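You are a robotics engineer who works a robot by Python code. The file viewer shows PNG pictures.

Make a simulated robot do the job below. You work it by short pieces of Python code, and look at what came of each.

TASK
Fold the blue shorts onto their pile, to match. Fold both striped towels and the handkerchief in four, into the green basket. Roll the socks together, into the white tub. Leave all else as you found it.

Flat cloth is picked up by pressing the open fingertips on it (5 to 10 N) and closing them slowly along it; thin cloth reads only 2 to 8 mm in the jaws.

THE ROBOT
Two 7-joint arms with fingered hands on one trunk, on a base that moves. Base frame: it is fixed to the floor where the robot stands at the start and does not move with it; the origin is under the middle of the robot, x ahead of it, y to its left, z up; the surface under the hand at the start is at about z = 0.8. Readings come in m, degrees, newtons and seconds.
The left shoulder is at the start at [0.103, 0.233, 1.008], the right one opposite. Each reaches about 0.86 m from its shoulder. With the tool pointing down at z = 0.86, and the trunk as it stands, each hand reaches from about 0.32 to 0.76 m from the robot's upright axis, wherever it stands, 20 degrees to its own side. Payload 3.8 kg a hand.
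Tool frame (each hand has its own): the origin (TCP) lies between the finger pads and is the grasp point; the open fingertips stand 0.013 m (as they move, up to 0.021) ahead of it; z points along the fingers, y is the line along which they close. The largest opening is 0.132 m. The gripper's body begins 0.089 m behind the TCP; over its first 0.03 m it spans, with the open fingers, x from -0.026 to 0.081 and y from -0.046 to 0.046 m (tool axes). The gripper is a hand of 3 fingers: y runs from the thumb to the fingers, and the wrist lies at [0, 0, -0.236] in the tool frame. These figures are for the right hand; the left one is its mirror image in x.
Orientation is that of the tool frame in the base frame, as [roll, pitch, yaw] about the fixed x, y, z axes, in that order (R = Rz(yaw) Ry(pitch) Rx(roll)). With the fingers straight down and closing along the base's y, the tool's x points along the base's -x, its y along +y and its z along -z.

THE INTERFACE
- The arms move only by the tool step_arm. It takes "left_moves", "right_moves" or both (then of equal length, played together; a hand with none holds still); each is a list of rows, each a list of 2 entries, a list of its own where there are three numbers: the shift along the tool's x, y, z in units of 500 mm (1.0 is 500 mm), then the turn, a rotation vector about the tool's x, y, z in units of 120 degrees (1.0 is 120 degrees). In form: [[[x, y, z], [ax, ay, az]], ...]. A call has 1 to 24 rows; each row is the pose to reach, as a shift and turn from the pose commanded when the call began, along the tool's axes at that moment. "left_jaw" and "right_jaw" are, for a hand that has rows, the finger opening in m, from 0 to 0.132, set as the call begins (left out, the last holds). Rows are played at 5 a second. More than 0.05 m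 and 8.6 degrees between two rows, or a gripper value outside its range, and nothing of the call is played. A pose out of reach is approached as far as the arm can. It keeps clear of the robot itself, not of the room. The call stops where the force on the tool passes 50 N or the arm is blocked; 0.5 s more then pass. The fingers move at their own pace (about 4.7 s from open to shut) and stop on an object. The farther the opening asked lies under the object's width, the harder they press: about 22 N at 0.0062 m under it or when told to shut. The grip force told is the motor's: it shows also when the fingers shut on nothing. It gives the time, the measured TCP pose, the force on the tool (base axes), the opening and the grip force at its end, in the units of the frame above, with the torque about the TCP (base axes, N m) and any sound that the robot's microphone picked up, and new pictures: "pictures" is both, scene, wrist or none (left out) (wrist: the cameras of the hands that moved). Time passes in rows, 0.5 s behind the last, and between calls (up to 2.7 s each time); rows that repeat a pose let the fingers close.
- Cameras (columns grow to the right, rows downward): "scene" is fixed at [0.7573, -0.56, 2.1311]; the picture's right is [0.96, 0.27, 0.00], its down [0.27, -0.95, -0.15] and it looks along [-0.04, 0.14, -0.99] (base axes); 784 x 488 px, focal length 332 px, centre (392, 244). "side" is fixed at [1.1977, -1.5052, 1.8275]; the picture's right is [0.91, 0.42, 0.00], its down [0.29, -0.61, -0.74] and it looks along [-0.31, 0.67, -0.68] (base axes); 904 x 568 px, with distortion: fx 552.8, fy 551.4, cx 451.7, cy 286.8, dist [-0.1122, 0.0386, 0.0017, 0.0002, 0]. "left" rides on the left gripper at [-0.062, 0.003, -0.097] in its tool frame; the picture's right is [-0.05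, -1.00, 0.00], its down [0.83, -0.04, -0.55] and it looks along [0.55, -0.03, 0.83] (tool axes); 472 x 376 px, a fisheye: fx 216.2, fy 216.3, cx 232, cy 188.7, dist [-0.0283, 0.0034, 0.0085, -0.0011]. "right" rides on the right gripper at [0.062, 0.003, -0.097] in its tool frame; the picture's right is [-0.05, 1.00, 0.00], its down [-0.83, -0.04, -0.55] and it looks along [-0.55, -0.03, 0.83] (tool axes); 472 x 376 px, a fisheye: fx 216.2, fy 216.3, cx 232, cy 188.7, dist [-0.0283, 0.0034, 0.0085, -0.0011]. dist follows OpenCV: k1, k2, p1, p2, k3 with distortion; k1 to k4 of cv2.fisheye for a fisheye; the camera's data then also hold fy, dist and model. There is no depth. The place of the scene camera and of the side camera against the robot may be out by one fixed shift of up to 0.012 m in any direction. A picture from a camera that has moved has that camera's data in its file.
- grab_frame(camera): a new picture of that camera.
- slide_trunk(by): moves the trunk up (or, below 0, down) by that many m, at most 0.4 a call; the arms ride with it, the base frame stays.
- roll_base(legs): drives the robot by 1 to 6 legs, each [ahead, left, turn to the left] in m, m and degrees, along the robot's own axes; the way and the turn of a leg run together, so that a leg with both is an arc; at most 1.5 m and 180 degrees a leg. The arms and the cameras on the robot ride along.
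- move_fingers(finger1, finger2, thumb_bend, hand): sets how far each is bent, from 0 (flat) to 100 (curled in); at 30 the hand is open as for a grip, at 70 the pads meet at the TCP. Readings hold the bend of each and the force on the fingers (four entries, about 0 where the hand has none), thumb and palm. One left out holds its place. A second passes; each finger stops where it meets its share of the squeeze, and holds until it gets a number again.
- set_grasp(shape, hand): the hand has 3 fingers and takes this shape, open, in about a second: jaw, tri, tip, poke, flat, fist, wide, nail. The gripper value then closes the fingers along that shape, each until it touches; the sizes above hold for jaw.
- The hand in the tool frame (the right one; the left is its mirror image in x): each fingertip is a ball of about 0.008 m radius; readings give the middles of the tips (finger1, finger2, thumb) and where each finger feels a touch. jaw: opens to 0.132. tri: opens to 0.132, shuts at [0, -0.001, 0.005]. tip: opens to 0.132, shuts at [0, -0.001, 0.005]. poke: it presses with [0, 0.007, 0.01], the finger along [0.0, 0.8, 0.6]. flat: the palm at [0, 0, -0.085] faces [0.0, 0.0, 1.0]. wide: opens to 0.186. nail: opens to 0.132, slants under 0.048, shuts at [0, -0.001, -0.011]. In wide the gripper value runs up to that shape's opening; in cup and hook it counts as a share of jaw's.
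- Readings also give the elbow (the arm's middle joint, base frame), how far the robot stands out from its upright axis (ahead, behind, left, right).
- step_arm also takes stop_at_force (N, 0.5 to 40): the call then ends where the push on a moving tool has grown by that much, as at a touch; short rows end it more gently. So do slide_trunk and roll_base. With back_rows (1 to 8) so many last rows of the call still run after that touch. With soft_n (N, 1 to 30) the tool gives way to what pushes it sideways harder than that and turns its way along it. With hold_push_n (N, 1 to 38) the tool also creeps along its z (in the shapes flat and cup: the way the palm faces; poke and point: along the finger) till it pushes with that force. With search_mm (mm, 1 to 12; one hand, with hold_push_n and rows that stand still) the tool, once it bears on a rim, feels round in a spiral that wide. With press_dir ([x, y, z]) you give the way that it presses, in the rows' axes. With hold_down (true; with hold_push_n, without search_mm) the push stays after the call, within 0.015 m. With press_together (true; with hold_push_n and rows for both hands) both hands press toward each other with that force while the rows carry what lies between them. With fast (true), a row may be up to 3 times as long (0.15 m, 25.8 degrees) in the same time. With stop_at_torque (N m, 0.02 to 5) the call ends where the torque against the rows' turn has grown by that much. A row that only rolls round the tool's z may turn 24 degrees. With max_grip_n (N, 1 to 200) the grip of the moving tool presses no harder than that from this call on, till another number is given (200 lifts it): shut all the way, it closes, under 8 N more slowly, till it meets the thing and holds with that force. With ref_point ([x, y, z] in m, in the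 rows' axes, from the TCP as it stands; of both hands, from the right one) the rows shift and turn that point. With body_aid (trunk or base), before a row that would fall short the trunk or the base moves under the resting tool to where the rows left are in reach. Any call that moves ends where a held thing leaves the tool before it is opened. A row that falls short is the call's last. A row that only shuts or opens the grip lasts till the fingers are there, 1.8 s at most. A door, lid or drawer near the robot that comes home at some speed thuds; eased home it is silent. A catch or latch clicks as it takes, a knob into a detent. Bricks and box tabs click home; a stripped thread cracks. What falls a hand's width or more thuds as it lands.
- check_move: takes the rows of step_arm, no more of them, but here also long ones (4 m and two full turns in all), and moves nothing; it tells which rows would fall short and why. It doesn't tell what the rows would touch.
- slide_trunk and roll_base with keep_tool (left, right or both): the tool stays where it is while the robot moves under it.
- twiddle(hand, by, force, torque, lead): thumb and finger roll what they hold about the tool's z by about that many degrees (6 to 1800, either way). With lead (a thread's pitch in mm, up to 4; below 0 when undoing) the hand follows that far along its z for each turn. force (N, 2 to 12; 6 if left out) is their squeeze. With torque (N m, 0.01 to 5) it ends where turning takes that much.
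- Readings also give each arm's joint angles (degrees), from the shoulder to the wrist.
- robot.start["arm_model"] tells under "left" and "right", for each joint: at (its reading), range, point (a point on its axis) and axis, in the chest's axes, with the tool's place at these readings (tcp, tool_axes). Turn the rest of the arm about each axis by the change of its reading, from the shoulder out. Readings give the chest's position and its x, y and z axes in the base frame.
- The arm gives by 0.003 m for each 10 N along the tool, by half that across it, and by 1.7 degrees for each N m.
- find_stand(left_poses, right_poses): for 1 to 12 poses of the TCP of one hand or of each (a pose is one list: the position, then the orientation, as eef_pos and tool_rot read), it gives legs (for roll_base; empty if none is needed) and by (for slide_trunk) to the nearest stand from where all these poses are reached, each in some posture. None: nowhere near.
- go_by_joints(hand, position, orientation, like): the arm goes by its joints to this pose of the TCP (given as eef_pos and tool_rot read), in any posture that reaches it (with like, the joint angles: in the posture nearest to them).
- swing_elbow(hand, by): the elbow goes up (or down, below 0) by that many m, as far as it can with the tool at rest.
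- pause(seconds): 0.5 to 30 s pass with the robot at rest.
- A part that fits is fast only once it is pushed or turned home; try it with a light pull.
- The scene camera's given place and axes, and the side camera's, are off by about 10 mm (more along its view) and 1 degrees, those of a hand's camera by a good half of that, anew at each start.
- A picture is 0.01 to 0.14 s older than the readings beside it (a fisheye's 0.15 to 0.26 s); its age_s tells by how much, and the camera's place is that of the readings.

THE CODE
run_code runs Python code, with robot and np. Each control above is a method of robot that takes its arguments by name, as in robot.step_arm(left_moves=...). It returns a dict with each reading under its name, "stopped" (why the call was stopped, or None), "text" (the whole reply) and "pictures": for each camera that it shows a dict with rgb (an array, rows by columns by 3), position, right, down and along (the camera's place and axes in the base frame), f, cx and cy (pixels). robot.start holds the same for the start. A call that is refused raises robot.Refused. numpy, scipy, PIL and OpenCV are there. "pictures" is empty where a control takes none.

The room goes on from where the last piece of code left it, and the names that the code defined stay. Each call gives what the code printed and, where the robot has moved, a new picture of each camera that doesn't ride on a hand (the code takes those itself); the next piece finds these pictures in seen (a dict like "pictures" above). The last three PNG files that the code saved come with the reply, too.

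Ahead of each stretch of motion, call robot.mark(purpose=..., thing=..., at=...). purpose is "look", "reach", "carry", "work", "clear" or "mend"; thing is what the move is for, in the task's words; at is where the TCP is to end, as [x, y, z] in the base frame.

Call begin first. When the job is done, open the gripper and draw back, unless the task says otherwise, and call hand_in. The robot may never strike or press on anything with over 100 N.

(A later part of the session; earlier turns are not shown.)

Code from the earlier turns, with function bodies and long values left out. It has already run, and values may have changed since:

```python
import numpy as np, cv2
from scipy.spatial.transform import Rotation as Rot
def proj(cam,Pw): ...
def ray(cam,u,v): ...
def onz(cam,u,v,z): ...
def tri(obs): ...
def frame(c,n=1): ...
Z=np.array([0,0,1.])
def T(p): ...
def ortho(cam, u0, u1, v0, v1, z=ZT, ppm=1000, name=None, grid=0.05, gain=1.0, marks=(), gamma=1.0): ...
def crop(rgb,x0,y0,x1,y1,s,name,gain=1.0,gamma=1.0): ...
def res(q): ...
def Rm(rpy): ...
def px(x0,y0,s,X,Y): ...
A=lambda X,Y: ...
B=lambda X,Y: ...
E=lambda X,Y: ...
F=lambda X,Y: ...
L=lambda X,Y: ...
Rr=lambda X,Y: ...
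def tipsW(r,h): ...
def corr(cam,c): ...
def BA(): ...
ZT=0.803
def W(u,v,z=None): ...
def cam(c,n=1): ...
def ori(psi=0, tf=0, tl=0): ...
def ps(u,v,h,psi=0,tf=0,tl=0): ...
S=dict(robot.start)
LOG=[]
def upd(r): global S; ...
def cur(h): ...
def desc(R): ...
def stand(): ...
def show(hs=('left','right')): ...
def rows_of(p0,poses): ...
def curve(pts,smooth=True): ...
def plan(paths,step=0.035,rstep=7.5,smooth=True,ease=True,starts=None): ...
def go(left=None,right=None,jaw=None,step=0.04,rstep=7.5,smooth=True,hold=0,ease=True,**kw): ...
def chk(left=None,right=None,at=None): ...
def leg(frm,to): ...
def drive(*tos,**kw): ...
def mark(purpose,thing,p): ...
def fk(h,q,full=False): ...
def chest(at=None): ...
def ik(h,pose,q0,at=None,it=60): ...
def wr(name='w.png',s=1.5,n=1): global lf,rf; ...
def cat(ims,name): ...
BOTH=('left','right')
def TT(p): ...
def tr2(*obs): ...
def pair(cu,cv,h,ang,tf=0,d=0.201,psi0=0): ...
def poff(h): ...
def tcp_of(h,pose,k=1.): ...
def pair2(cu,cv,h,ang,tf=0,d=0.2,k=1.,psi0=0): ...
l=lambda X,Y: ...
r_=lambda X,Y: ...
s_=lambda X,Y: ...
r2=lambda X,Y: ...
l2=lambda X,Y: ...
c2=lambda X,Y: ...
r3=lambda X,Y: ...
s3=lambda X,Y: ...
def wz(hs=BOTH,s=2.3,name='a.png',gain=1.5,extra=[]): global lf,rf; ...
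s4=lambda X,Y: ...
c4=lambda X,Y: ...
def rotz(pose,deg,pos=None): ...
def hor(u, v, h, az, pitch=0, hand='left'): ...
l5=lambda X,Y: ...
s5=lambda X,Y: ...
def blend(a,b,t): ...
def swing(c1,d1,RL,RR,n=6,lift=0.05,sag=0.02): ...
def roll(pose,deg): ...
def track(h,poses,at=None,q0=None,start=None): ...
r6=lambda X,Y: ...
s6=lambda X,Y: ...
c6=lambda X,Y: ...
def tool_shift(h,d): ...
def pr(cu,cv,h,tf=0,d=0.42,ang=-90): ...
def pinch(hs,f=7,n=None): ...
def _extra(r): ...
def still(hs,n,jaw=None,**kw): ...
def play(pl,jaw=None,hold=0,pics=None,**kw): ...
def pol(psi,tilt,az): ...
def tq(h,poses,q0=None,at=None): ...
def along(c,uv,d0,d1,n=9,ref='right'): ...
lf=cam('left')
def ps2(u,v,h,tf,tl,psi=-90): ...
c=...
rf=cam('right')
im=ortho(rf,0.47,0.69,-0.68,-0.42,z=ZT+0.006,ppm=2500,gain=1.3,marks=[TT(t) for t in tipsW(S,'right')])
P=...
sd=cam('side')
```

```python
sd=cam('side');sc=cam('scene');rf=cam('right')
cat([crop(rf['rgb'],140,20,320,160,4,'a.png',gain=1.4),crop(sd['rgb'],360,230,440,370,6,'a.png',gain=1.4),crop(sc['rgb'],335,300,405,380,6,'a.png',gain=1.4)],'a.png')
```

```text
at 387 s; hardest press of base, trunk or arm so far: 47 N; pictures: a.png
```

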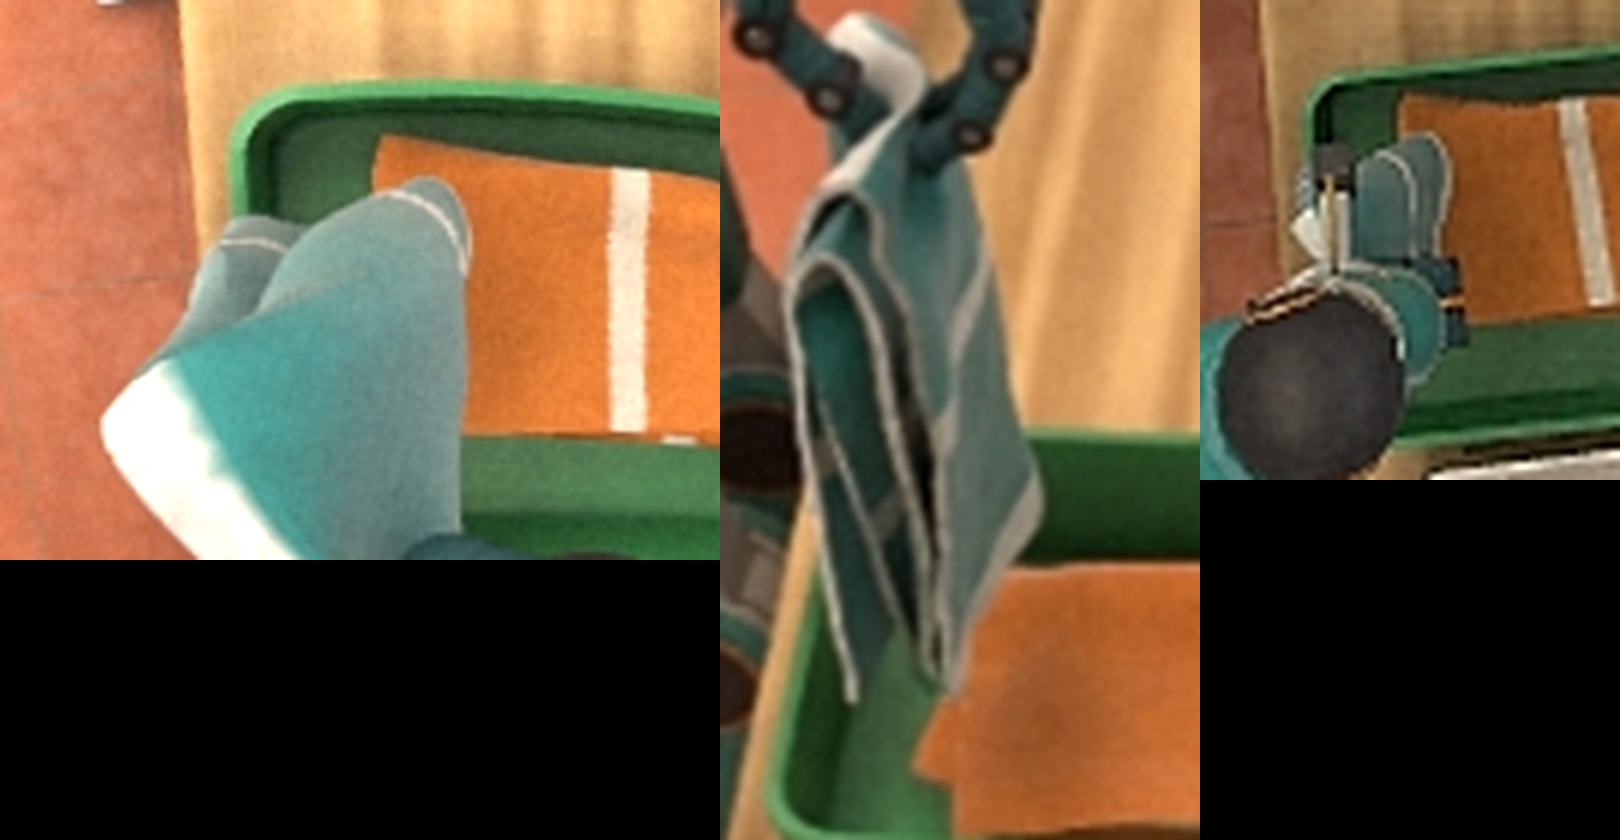

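```python
for X,Y in ((215,235),(260,215),(430,177),(470,240)):
    print(TT(onz(rf,*px(140,20,4,X,Y),ZT+0.11)).round(3))
for X,Y in ((850,700),(945,695),(1040,520)):
    r=ray(sd,*px(360,230,6,X-720,Y));o=np.array(sd['position'])
    for v in ((-1.01,) if Y>600 else (-0.89,)):
        s=(v-T(o)[1])/T(r)[1]; print('side',TT(o+r*s).round(3))
for X,Y in ((378,137),(470,155)): print('orange',TT(onz(rf,*px(140,20,4,X,Y),ZT+0.015)).round(3))
print('rim',TT(onz(rf,*px(140,20,4,248,180),ZT+0.078)).round(3),TT(onz(rf,*px(140,20,4,450,96),ZT+0.078)).round(3))
```

```text
[ 0.341 -0.904  0.11 ]
[ 0.358 -0.898  0.11 ]
[ 0.419 -0.888  0.11 ]
[ 0.432 -0.911  0.11 ]
side [ 0.365 -1.01   0.095]
side [ 0.401 -1.01   0.1  ]
side [ 0.423 -0.89   0.073]
orange [ 0.401 -0.868  0.015]
orange [ 0.443 -0.878  0.015]
rim [ 0.35  -0.885  0.078] [ 0.429 -0.854  0.078]
at 387 s; hardest press of base, trunk or arm so far: 47 N; pictures: none, as the robot has not moved
```

```python
v=-0.951
P=[ps(0.415,v,0.315,-90,0),ps(0.413,v,0.275,-90,-1),ps(0.385,v,0.255,-90,-3),ps(0.377,v,0.243,-90,-3),ps(0.392,v,0.228,-90,-3),ps(0.458,v,0.212,-90,-6),ps(0.538,v,0.165,-90,-11),ps(0.595,v,0.115,-90,-13),ps(0.613,v,0.094,-90,-10)]
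mark('carry','teal striped towel',P[-1])
go(right=P,step=0.018)
show(['right'])
sd=cam('side',2);sc=cam('scene',2)
wz(['right'],extra=[crop(sd['rgb'],360,250,540,400,4,'a.png',gain=1.3)])
ortho(sc,0.3,0.75,-1.12,-0.8,z=ZT+0.03,ppm=2000,name='o.png',gain=1.3);
```

```text
R [ 0.6133 -0.9505  0.0941] [-90.1  -9.8  -0.3] F [ 0.2 -0.7 -0.2] w 0.0092 g 22.3 q [ 77  73 -73  63  98 -89   6]
t 392.2 stand [ 0.116 -0.462  0.05 ] stopped None
at 392 s; hardest press of base, trunk or arm so far: 47 N; pictures: scene, side, a.png, o.png
```

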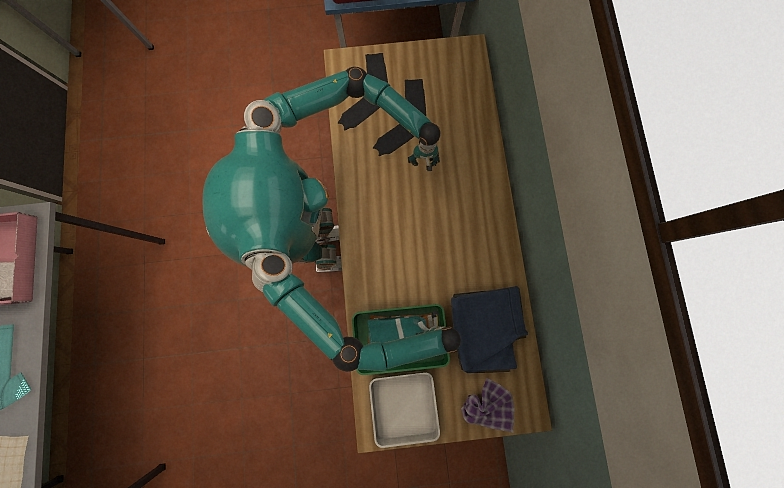

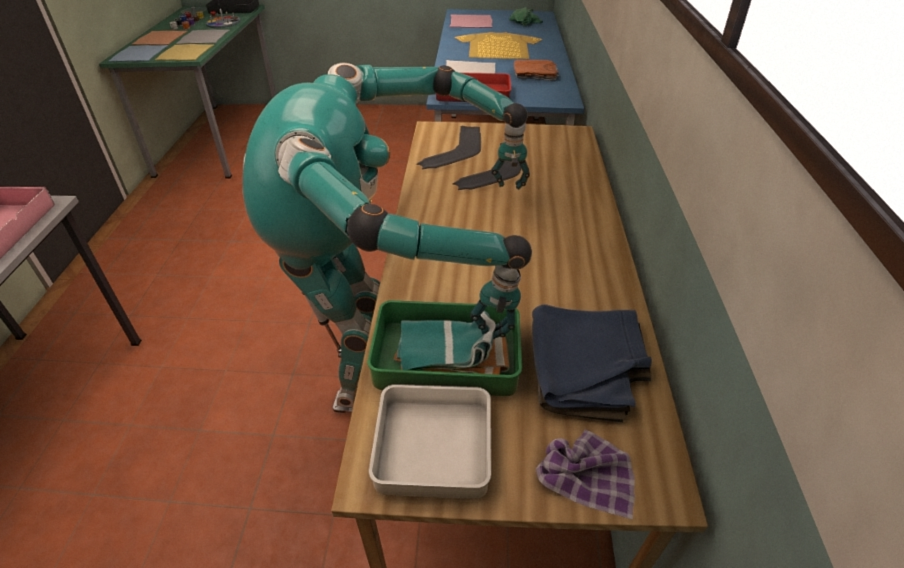

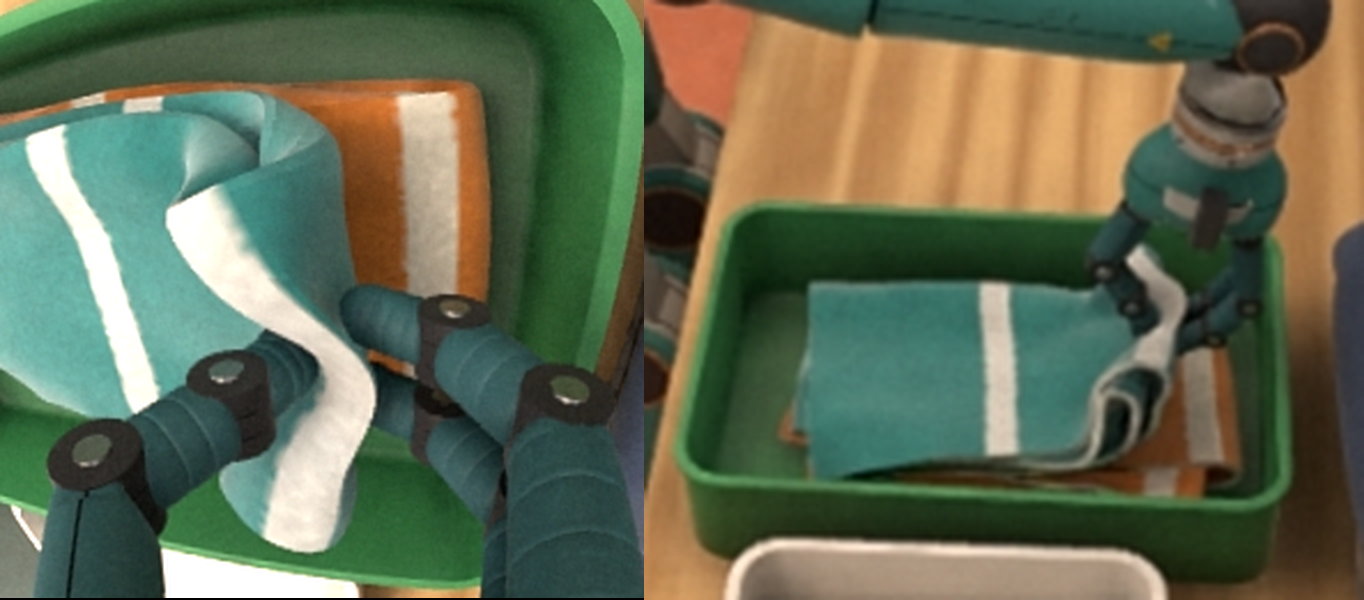

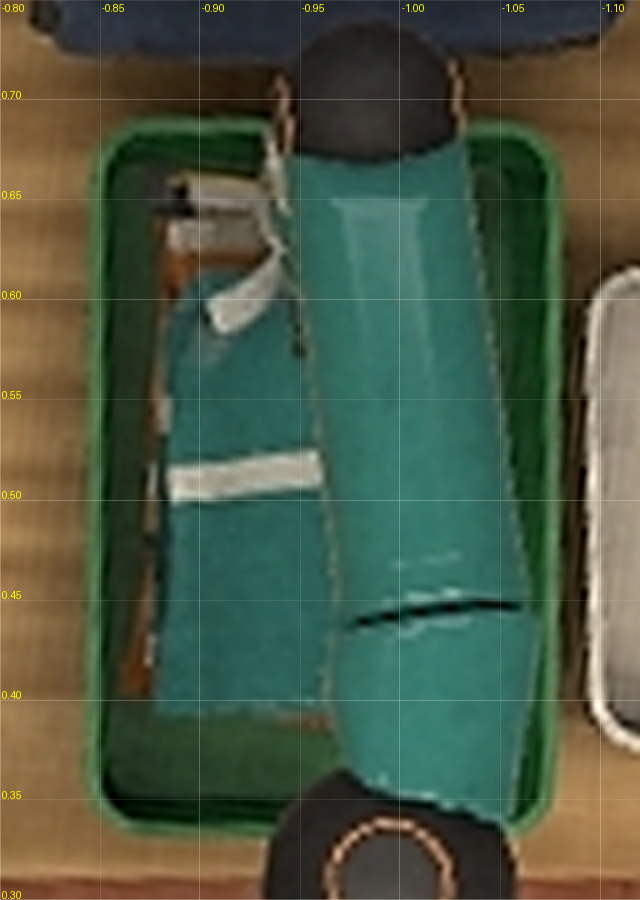

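```python
mark('clear','teal striped towel',ps(0.62,-0.95,0.19))
go(right=ps(0.618,v,0.087,-90,-8),step=0.01)
still(['right'],4,jaw=0.036)
go(right=[ps(0.633,v,0.097,-90,-6),ps(0.638,v,0.13,-90,-2),ps(0.63,-0.96,0.19,-90,2)],step=0.02)
show(['right'])
sd=cam('side',2);sc=cam('scene',2)
wz(['right'],extra=[crop(sd['rgb'],360,250,540,400,4,'a.png',gain=1.3)])
cat([ortho(sc,0.66,0.98,-1.42,-1.08,z=ZT+0.005,ppm=2300,gain=1.4),ortho(sd,0.66,0.98,-1.42,-1.08,z=ZT+0.005,ppm=2300,gain=1.4)],'o.png')
```

```text
R [ 0.6294 -0.9602  0.1903] [-90.    2.1   0.3] F [ 0.4 -0.5  0.1] w 0.0377 g 0.1 q [ 83  84 -69  72  99 -88   8]
t 396.2 stand [ 0.116 -0.462  0.05 ] stopped None
at 396 s; hardest press of base, trunk or arm so far: 47 N; pictures: scene, side, a.png, o.png
```

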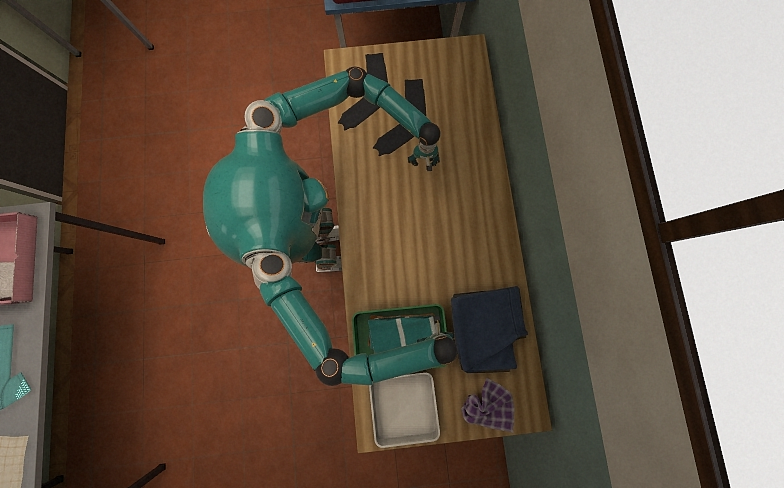

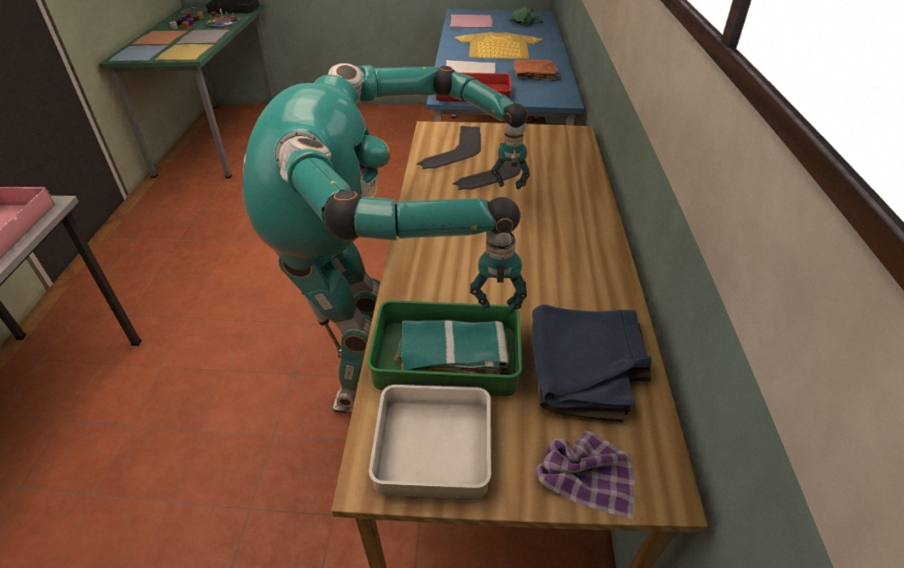

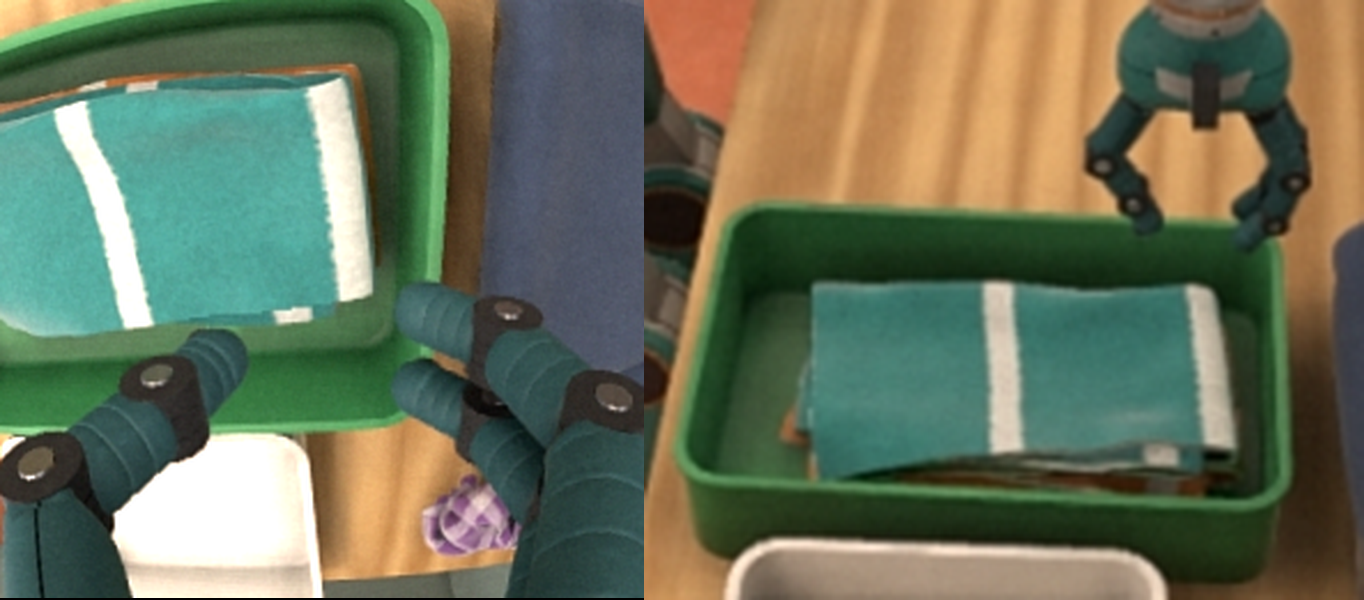

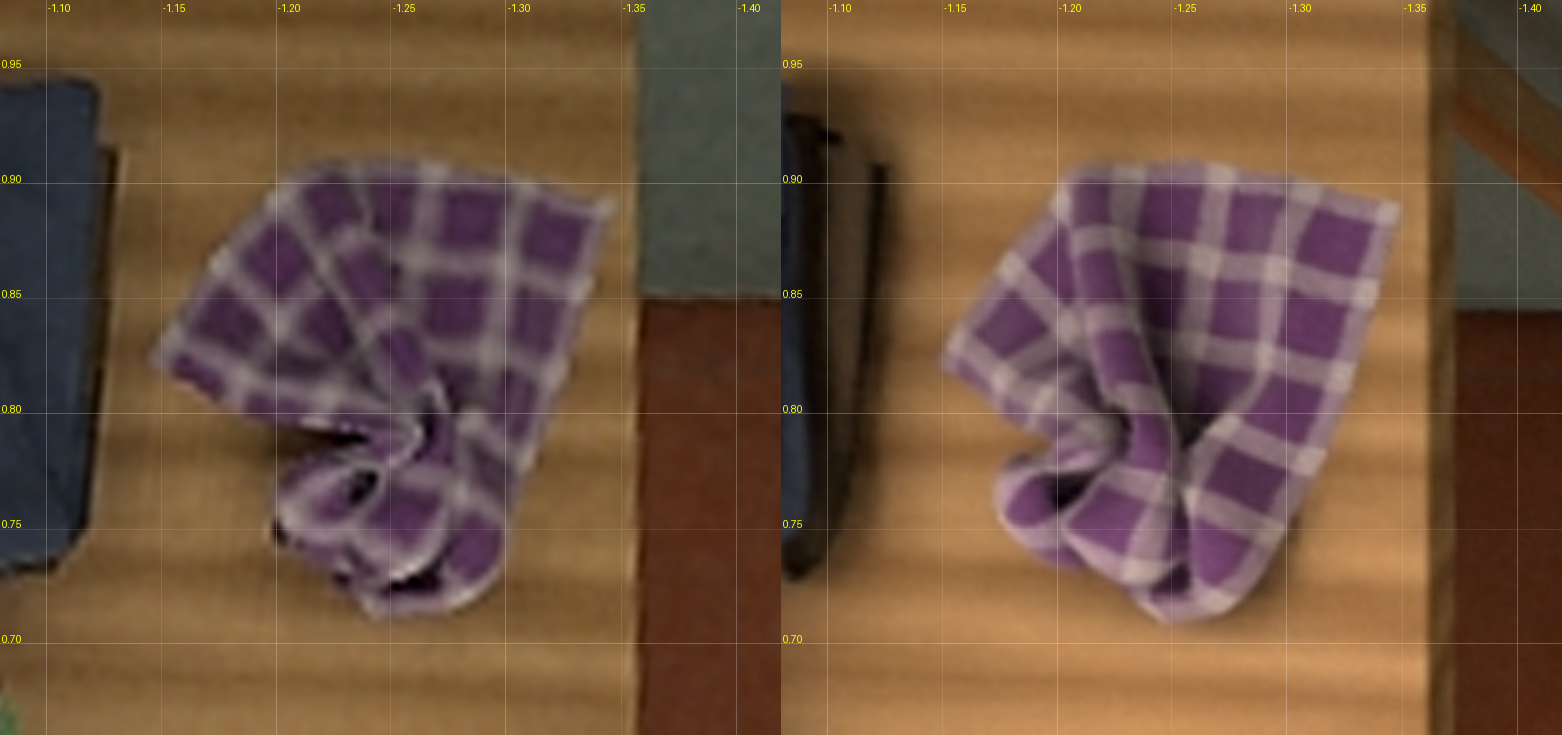

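```python
for k,val in S.items():
    if 'stand' in k or 'out' in k or 'chest' in k or 'trunk' in k: print(k,val)
keys=[k for k in S if 'stands' in k or 'out' in k]
seenz=set()
for r in LOG:
    if 'chest position' in r and keys and keys[0] in r:
        z=round(r['chest position'][2],2)
        if z not in seenz:
            seenz.add(z); x,y,hd=r['robot x, y, heading']; c=np.array(r['chest position']); 
            print(r['clock'],z,'ahead of axis',round(float((c[:2]-[x,y])@[np.cos(np.radians(hd)),np.sin(np.radians(hd))]),3),r[keys[0]],T([x,y,0]).round(3),round(hd-21.55,1))
def p6(P): return [*map(float,P[0]),*map(float,Rot.from_matrix(P[1]).as_euler('xyz',degrees=True))]
PL=ps(0.825,-1.18,0.016,-60);PR=ps(0.87,-1.322,0.016,-100)
print(robot.find_stand(left_poses=[p6(PL)],right_poses=[p6(PR)])['text'])
sc=cam('scene');ortho(sc,-0.3,1.2,-2.3,-0.9,z=0.0,ppm=600,name='o.png',gain=1.6,grid=0.1);
```

```text
trunk travel left (down, up) [-0.467, 0.014]
stands out [0.62, 0.28, 0.43, 0.58]
chest position [0.2751, -0.387, 1.1714]
chest axes [[0.9122, 0.362, -0.1921], [-0.3689, 0.9295, 0.0], [0.1785, 0.0709, 0.9814]]
left joints allow a turn about the tool's z of [30.0, -320.0]
right joints allow a turn about the tool's z of [160.0, -180.0]
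left hand out of reach, approached as far as the arm can row 12 (row 12: joint 1, 5 at its end (1 is at the shoulder); short by 0.013 m and 0.0 degrees)
hardest press of base, trunk or arm so far 47 N
right hand out of reach, approached as far as the arm can row 8 (row 8: the arm is stretched; short by 0.0 m and 0.0 degrees)
4.7 1.0 ahead of axis 0.056 [0.5, 0.29, 0.51, 0.55] [ 0.001 -0.47   0.   ] 0.3
173.6 1.17 ahead of axis -0.008 [0.6, 0.28, 0.3, 0.61] [ 0.118 -0.456  0.   ] -0.1
310.3 1.1 ahead of axis 0.035 [0.69, 0.28, 0.57, 0.34] [0.116 0.097 0.   ] 16.2
legs: [[0.45, -1.125, 0.0], [0.0, 0.0, 15.0]]
by: -0.1
at 396 s; hardest press of base, trunk or arm so far: 47 N; pictures: scene, side, o.png
```

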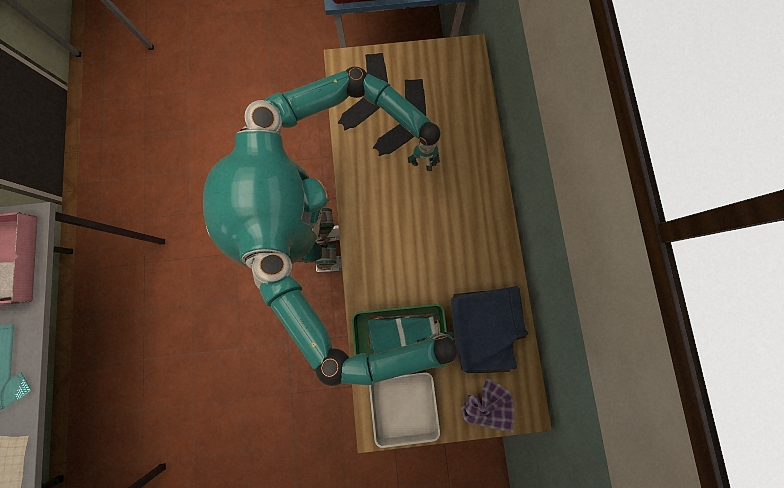

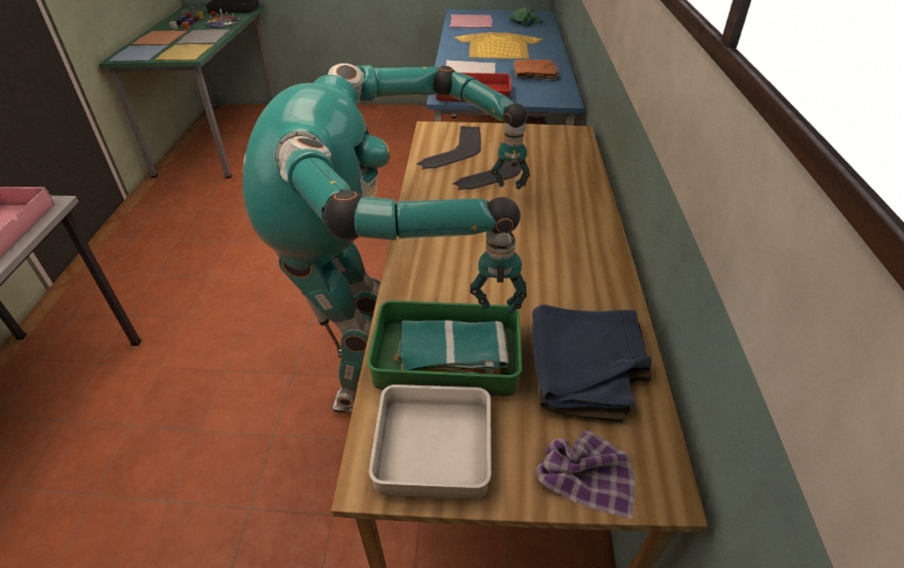

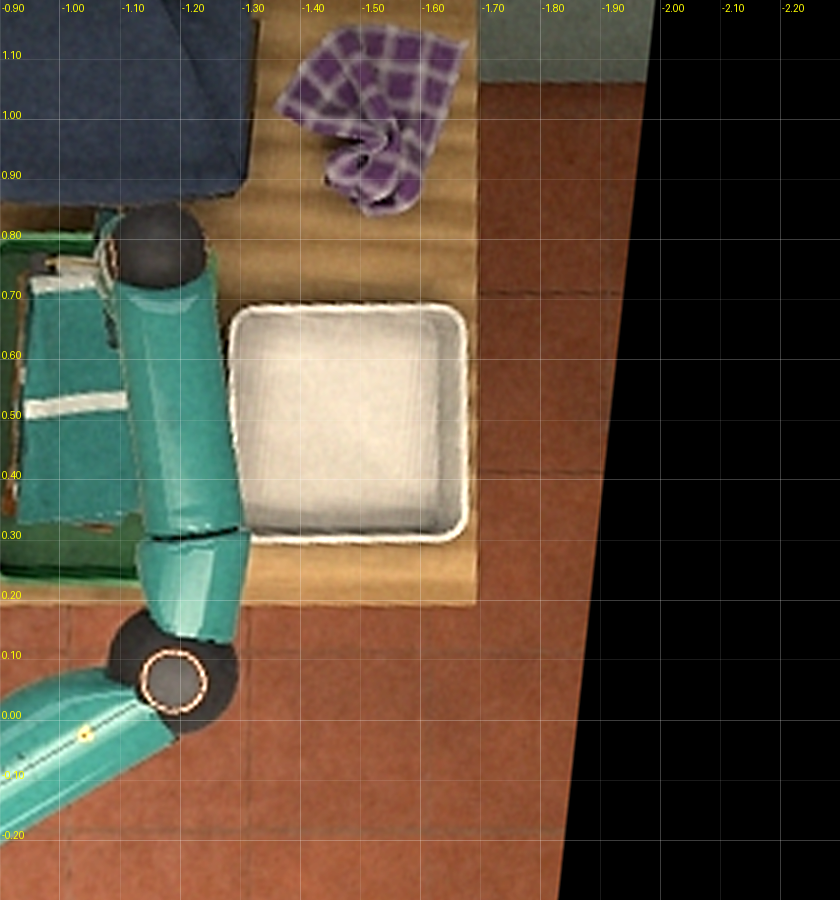

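```python
rf=cam('right'); p,R=cur('right')
r0=[r for r in LOG if abs(r.get('clock',0)-338.9)<0.05][0]
p1=np.array(r0['right_eef_pos']);R1=Rm(r0['right_tool_rot']);M=R1@R.T
old=dict(rf); old['position']=p1+M@(np.array(rf['position'])-p)
for k in('right','down','along'): old[k]=M@np.array(rf[k])
for X,Y in ((1225,192),(1300,310),(1358,450),(1292,488),(1345,495),(1340,500)):
    print(T(onz(old,(X-708)/1.5,Y/1.5,0.0)).round(2))
sd=cam('side')
print('leg top',TT(onz(sd,366,520,ZT-0.03)))
at=(0.46,-1.62,30)
PL=ps(0.839,-1.173,0.016,130);PR=ps(0.885,-1.321,0.016,79)
def relpose(P,at):
    s0=stand(); Rz=Rot.from_euler('z',s0[2]-at[2],degrees=True).as_matrix()
    return (W(s0[0],s0[1],0)+Rz@(P[0]-W(at[0],at[1],0)),Rz@P[1])
for h,P_ in(('left',PL),('right',PR)):
    Q_=relpose((P_[0]+Z*0.13,P_[1]),at); a,b=TT(cur(h)[0]),TT(Q_[0]); d0=desc(cur(h)[1])[0];d1=desc(Q_[1])[0]
    q,e,el=tq(h,[ps(*(a+(b-a)*t),d0+(d1-d0)*t) for t in np.linspace(0,1,9)[1:]]); print(h,b.round(3),d1,q.round(),e)
    track(h,[P_],at=at,q0=q)
```

```text
[ 1.04 -2.49  0.  ]
[-0.01 -2.48  0.  ]
[-1.48 -2.48  0.  ]
[-0.96 -1.64  0.  ]
[-1.66 -2.13  0.  ]
[-1.63 -2.05  0.  ]
leg top [ 0.37263983 -1.35984455 -0.03      ]
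left [ 0.667 -0.264  0.146] 100.1 [ 86.  51. -64.  80. -93.  93.  56.] 0.00014335007360940526
l [ 0.839 -1.173  0.016] [130.  -0.   0.] [  76   46  -68   75 -101   81   54] el [ 0.55 -1.13  0.3 ] OK
right [ 0.633 -0.415  0.146] 49.1 [100.  21. -73.  66.  90. -90. -74.] 0.0001542557121383808
r [ 0.885 -1.321  0.016] [79. -0.  0.] [ 90  16 -79  59  83 -79 -77] el [ 0.87 -1.61  0.31] OK
at 396 s; hardest press of base, trunk or arm so far: 47 N; pictures: none, as the robot has not moved
```

```python
at=(0.47,-1.635,32)
PLh=ps(0.835,-1.178,0.14,128);PRh=ps(0.875,-1.328,0.14,79)
paths={}
for h,P_ in(('left',PLh),('right',PRh)):
    Q_=relpose(P_,at); a,b=TT(cur(h)[0]),TT(Q_[0]); d0=desc(cur(h)[1])[0];d1=desc(Q_[1])[0]
    paths[h]=[ps(*(a+(b-a)*np.array([t,t,min(1,2*t) if h=='left' else t])),d0+(d1-d0)*t) for t in np.linspace(0,1,5)[1:]]
    track(h,paths[h][-1:],q0=tq(h,paths[h])[0])
mark('reach','handkerchief',PRh)
go(left=paths['left'],right=paths['right'],jaw=0.044,rstep=8.3,step=0.045)
show()
drive((-0.06,-1.42,8),(0.17,-1.72,25),at)
show()
wr()
```

```text
l [ 0.667 -0.268  0.14 ] [96.1 -0.   0. ] [ 86  51 -65  80 -93  92  53] el [ 0.44 -0.07  0.37] OK
r [ 0.622 -0.416  0.14 ] [47.1 -0.   0. ] [ 99  22 -73  70  89 -90 -70] el [ 0.48 -0.68  0.38] OK
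L [ 0.6675 -0.2674  0.1397] [96.4  0.2 -0.1] F [-0.4  0.1 -0.3] w 0.0452 g 0.0 q [ 86  51 -64  80 -93  92  53]
R [ 0.6207 -0.4164  0.1393] [47.3 -0.   0.1] F [ 0.6 -0.2  0.4] w 0.0452 g 0.0 q [ 99  23 -73  70  89 -89 -69]
t 401.5 stand [ 0.116 -0.462  0.05 ] stopped None
L [ 0.8327 -1.1816  0.1393] [128.1   0.2   0. ] F [-0.4 -0.2 -0.3] w 0.0452 g 0.1 q [ 86  51 -64  80 -93  92  53]
R [ 0.8713 -1.3328  0.1387] [79.1 -0.1  0.1] F [0.6 0.1 0.1] w 0.0452 g 0.1 q [ 99  23 -73  70  89 -89 -69]
t 415.4 stand [ 0.469 -1.636 32.15 ] stopped None
at 415 s; hardest press of base, trunk or arm so far: 47 N; pictures: scene, side, w.png
```

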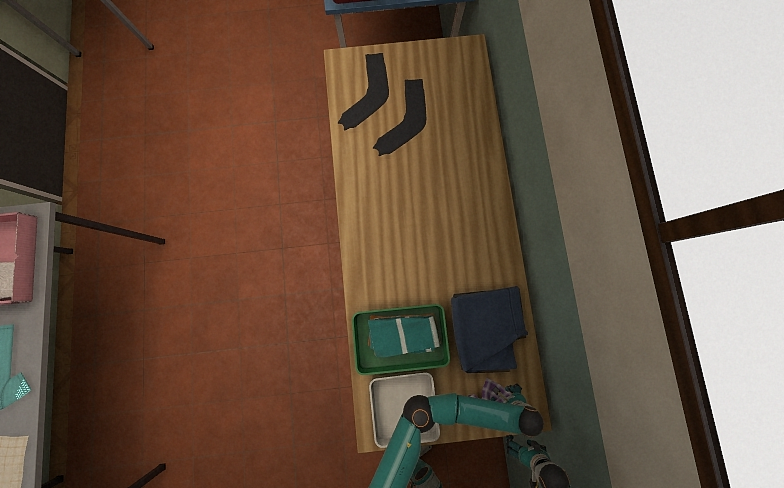

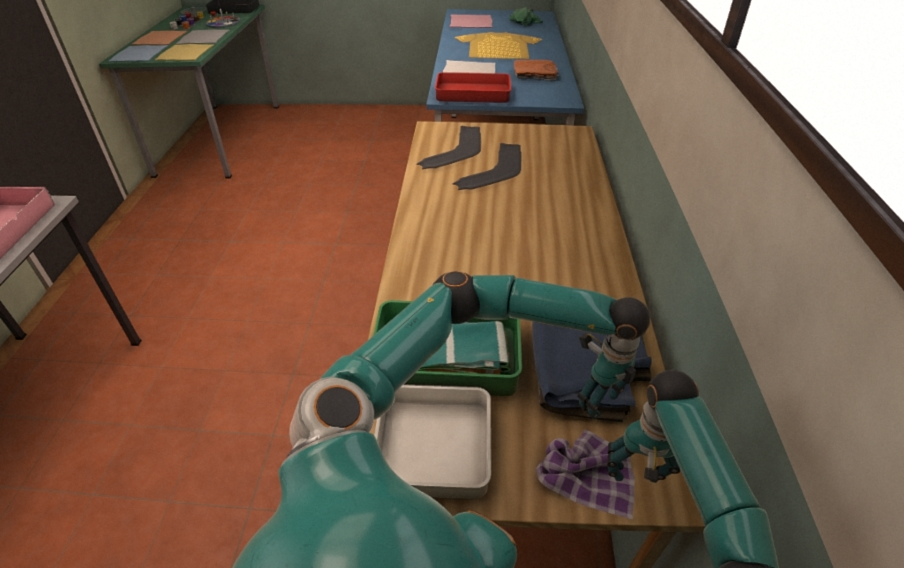

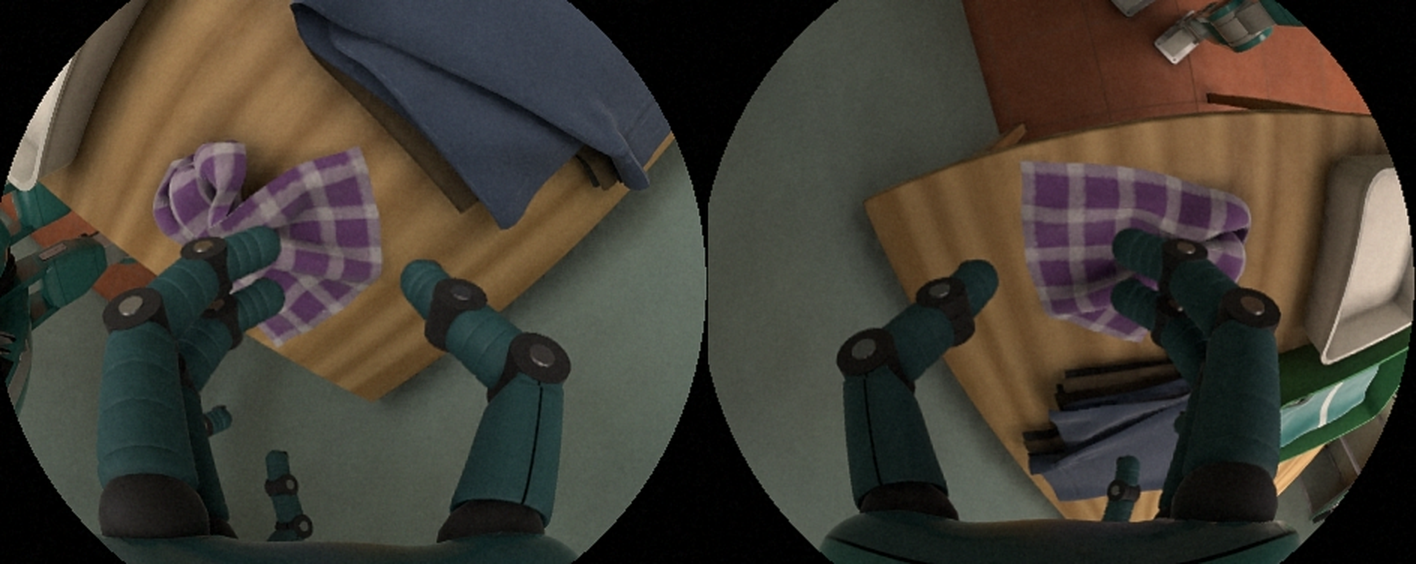

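```python
lf=cam('left',3);rf=cam('right',3)
cat([ortho(lf,0.72,0.95,-1.38,-1.08,z=ZT+0.002,ppm=2600,gain=1.7,grid=0.025),ortho(rf,0.72,0.95,-1.38,-1.08,z=ZT+0.002,ppm=2600,gain=1.7,grid=0.025)],'o.png')
cat([crop(lf['rgb'],90,60,360,250,3,'a.png',gain=1.7),crop(rf['rgb'],180,80,400,260,3,'a.png',gain=1.7)],'a.png')
```

```text
at 415 s; hardest press of base, trunk or arm so far: 47 N; pictures: o.png, a.png
```

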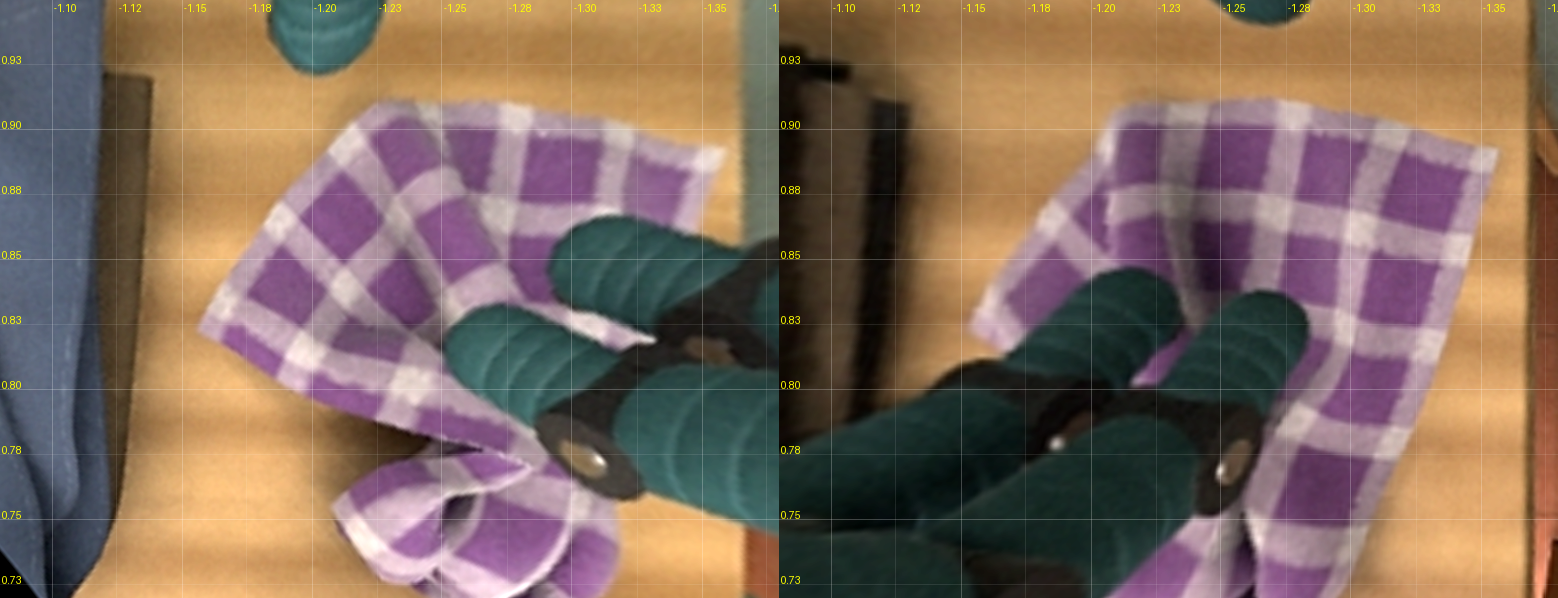

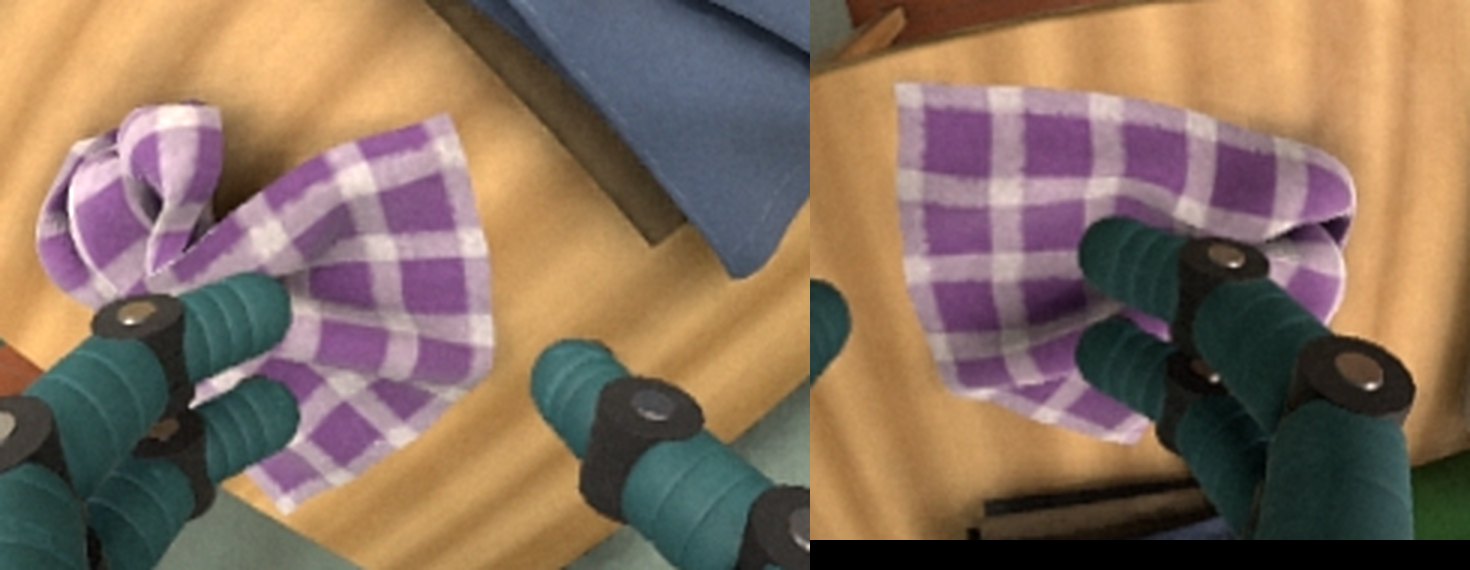

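```python
PL=ps(0.8395,-1.180,0.032,132);PR=ps(0.8865,-1.327,0.032,77)
mark('reach','handkerchief',ps(0.8865,-1.327,0.014))
go(left=PL,right=PR,jaw=0.04,step=0.03)
show()
lf=cam('left',3);rf=cam('right',3)
cat([ortho(lf,0.77,0.92,-1.25,-1.1,z=ZT+0.002,ppm=4500,gain=1.7,grid=0.025,marks=[TT(t) for t in tipsW(S,'left')]),ortho(rf,0.8,0.95,-1.39,-1.24,z=ZT+0.002,ppm=4500,gain=1.7,grid=0.025,marks=[TT(t) for t in tipsW(S,'right')])],'o.png')
wz()
```

```text
L [ 0.8394 -1.1801  0.0318] [ 1.318e+02 -0.000e+00 -1.000e-01] F [-0.5 -0.2 -0.2] w 0.0394 g 0.0 q [  78   45  -68   73 -100   83   54]
R [ 0.8863 -1.3271  0.0328] [77.2 -0.1  0. ] F [ 0.8  0.  -0.2] w 0.0398 g 0.1 q [ 90  17 -77  60  83 -81 -73]
t 417.4 stand [ 0.469 -1.636 32.15 ] stopped None
at 417 s; hardest press of base, trunk or arm so far: 47 N; pictures: scene, side, o.png, a.png
```

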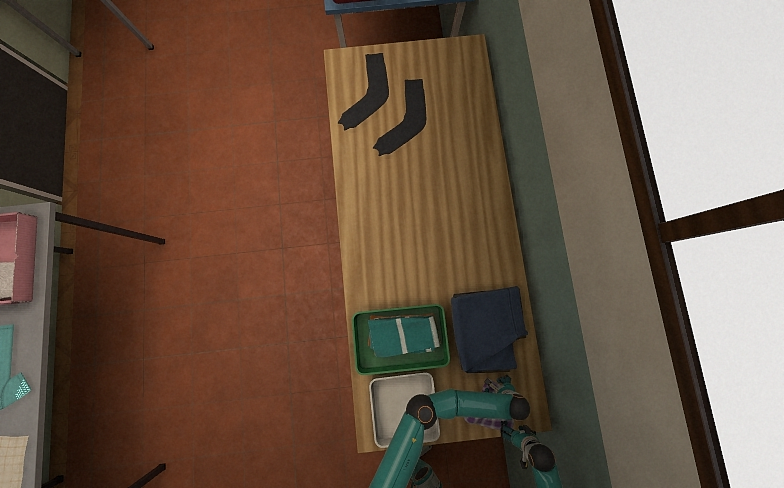

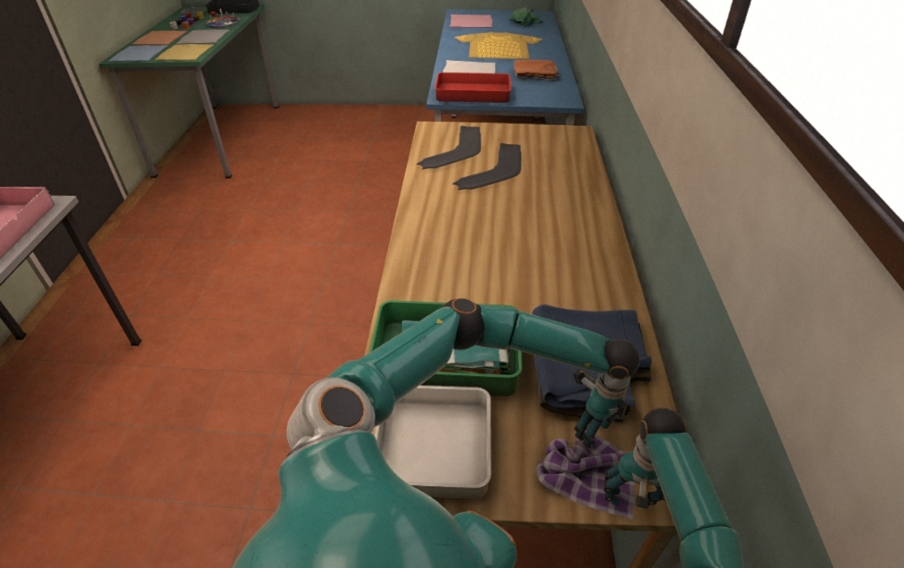

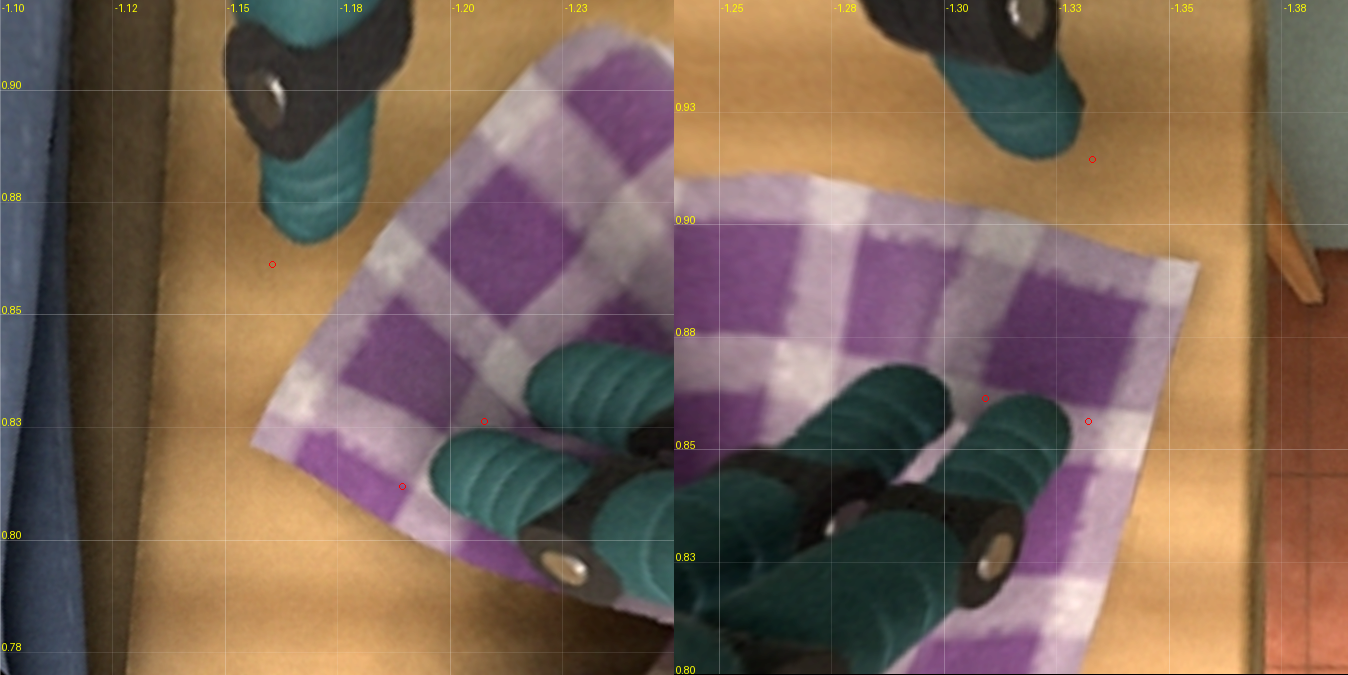

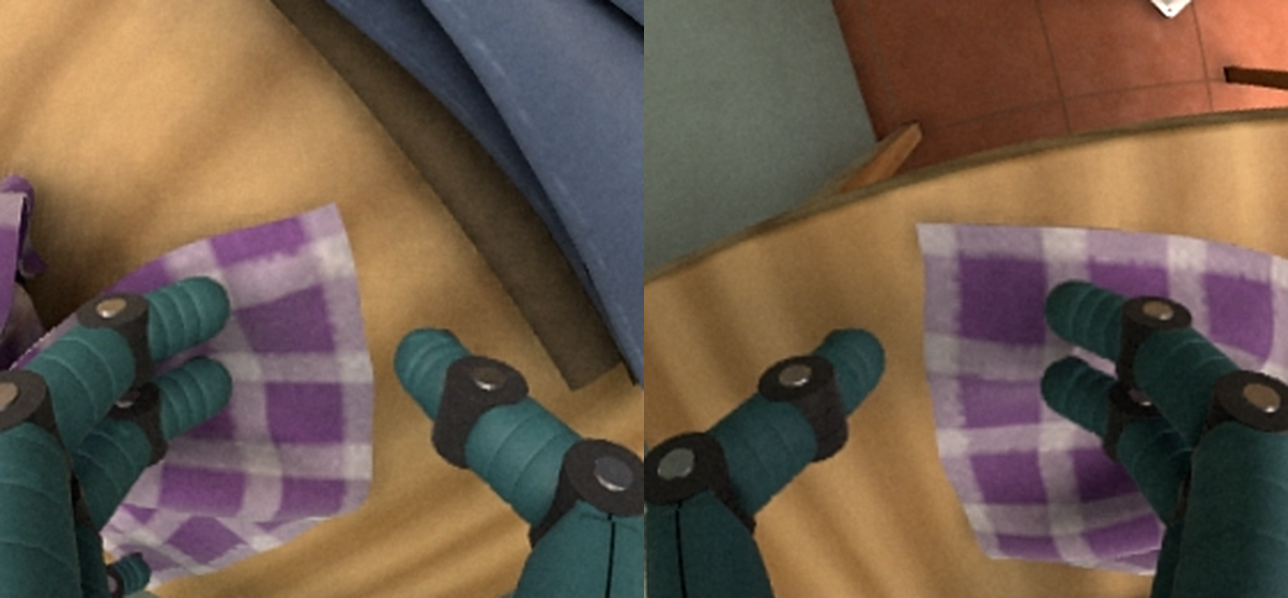

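```python
go(left=ps(0.8402,-1.180,0.021,132),right=ps(0.8875,-1.328,0.021,77),step=0.012)
ok=pinch(BOTH,f=6.5)
wz()
```

```text
L [ 0.8395 -1.1802  0.0111] [132.   -0.2  -0.2] F [-2.2  0.1  8.8] w 0.0405 g 0.0 q [  77   44  -69   71 -100   81   53]
R [ 0.8869 -1.3275  0.0145] [76.9  0.   0.2] F [ 0.2 -0.5  6.7] w 0.0405 g 0.1 q [ 89  16 -77  58  81 -80 -74]
t 419.5 stand [ 0.469 -1.636 32.15 ] stopped None
L [ 0.8409 -1.1803  0.0116] [1.324e+02 2.000e-01 1.000e-01] F [-1.2 -0.1  7.9] w 0.0 g 22.2 q [  77   44  -69   72 -101   80   54]
R [ 0.8873 -1.3278  0.0146] [76.7  0.3  0. ] F [ 1.3 -0.6  5.5] w 0.0 g 22.4 q [ 89  16 -78  59  81 -80 -74]
t 424.0 stand [ 0.469 -1.636 32.15 ] stopped None
[[-0.0125, 0.0082, 0.0042], [0.0117, 0.0054, 0.0064], [0.0005, -0.0047, 0.0044]]
[[0.0125, 0.0052, 0.0051], [-0.0117, 0.0021, 0.0045], [-0.0004, -0.007, 0.0043]]
at 424 s; hardest press of base, trunk or arm so far: 47 N; pictures: scene, side, a.png
```

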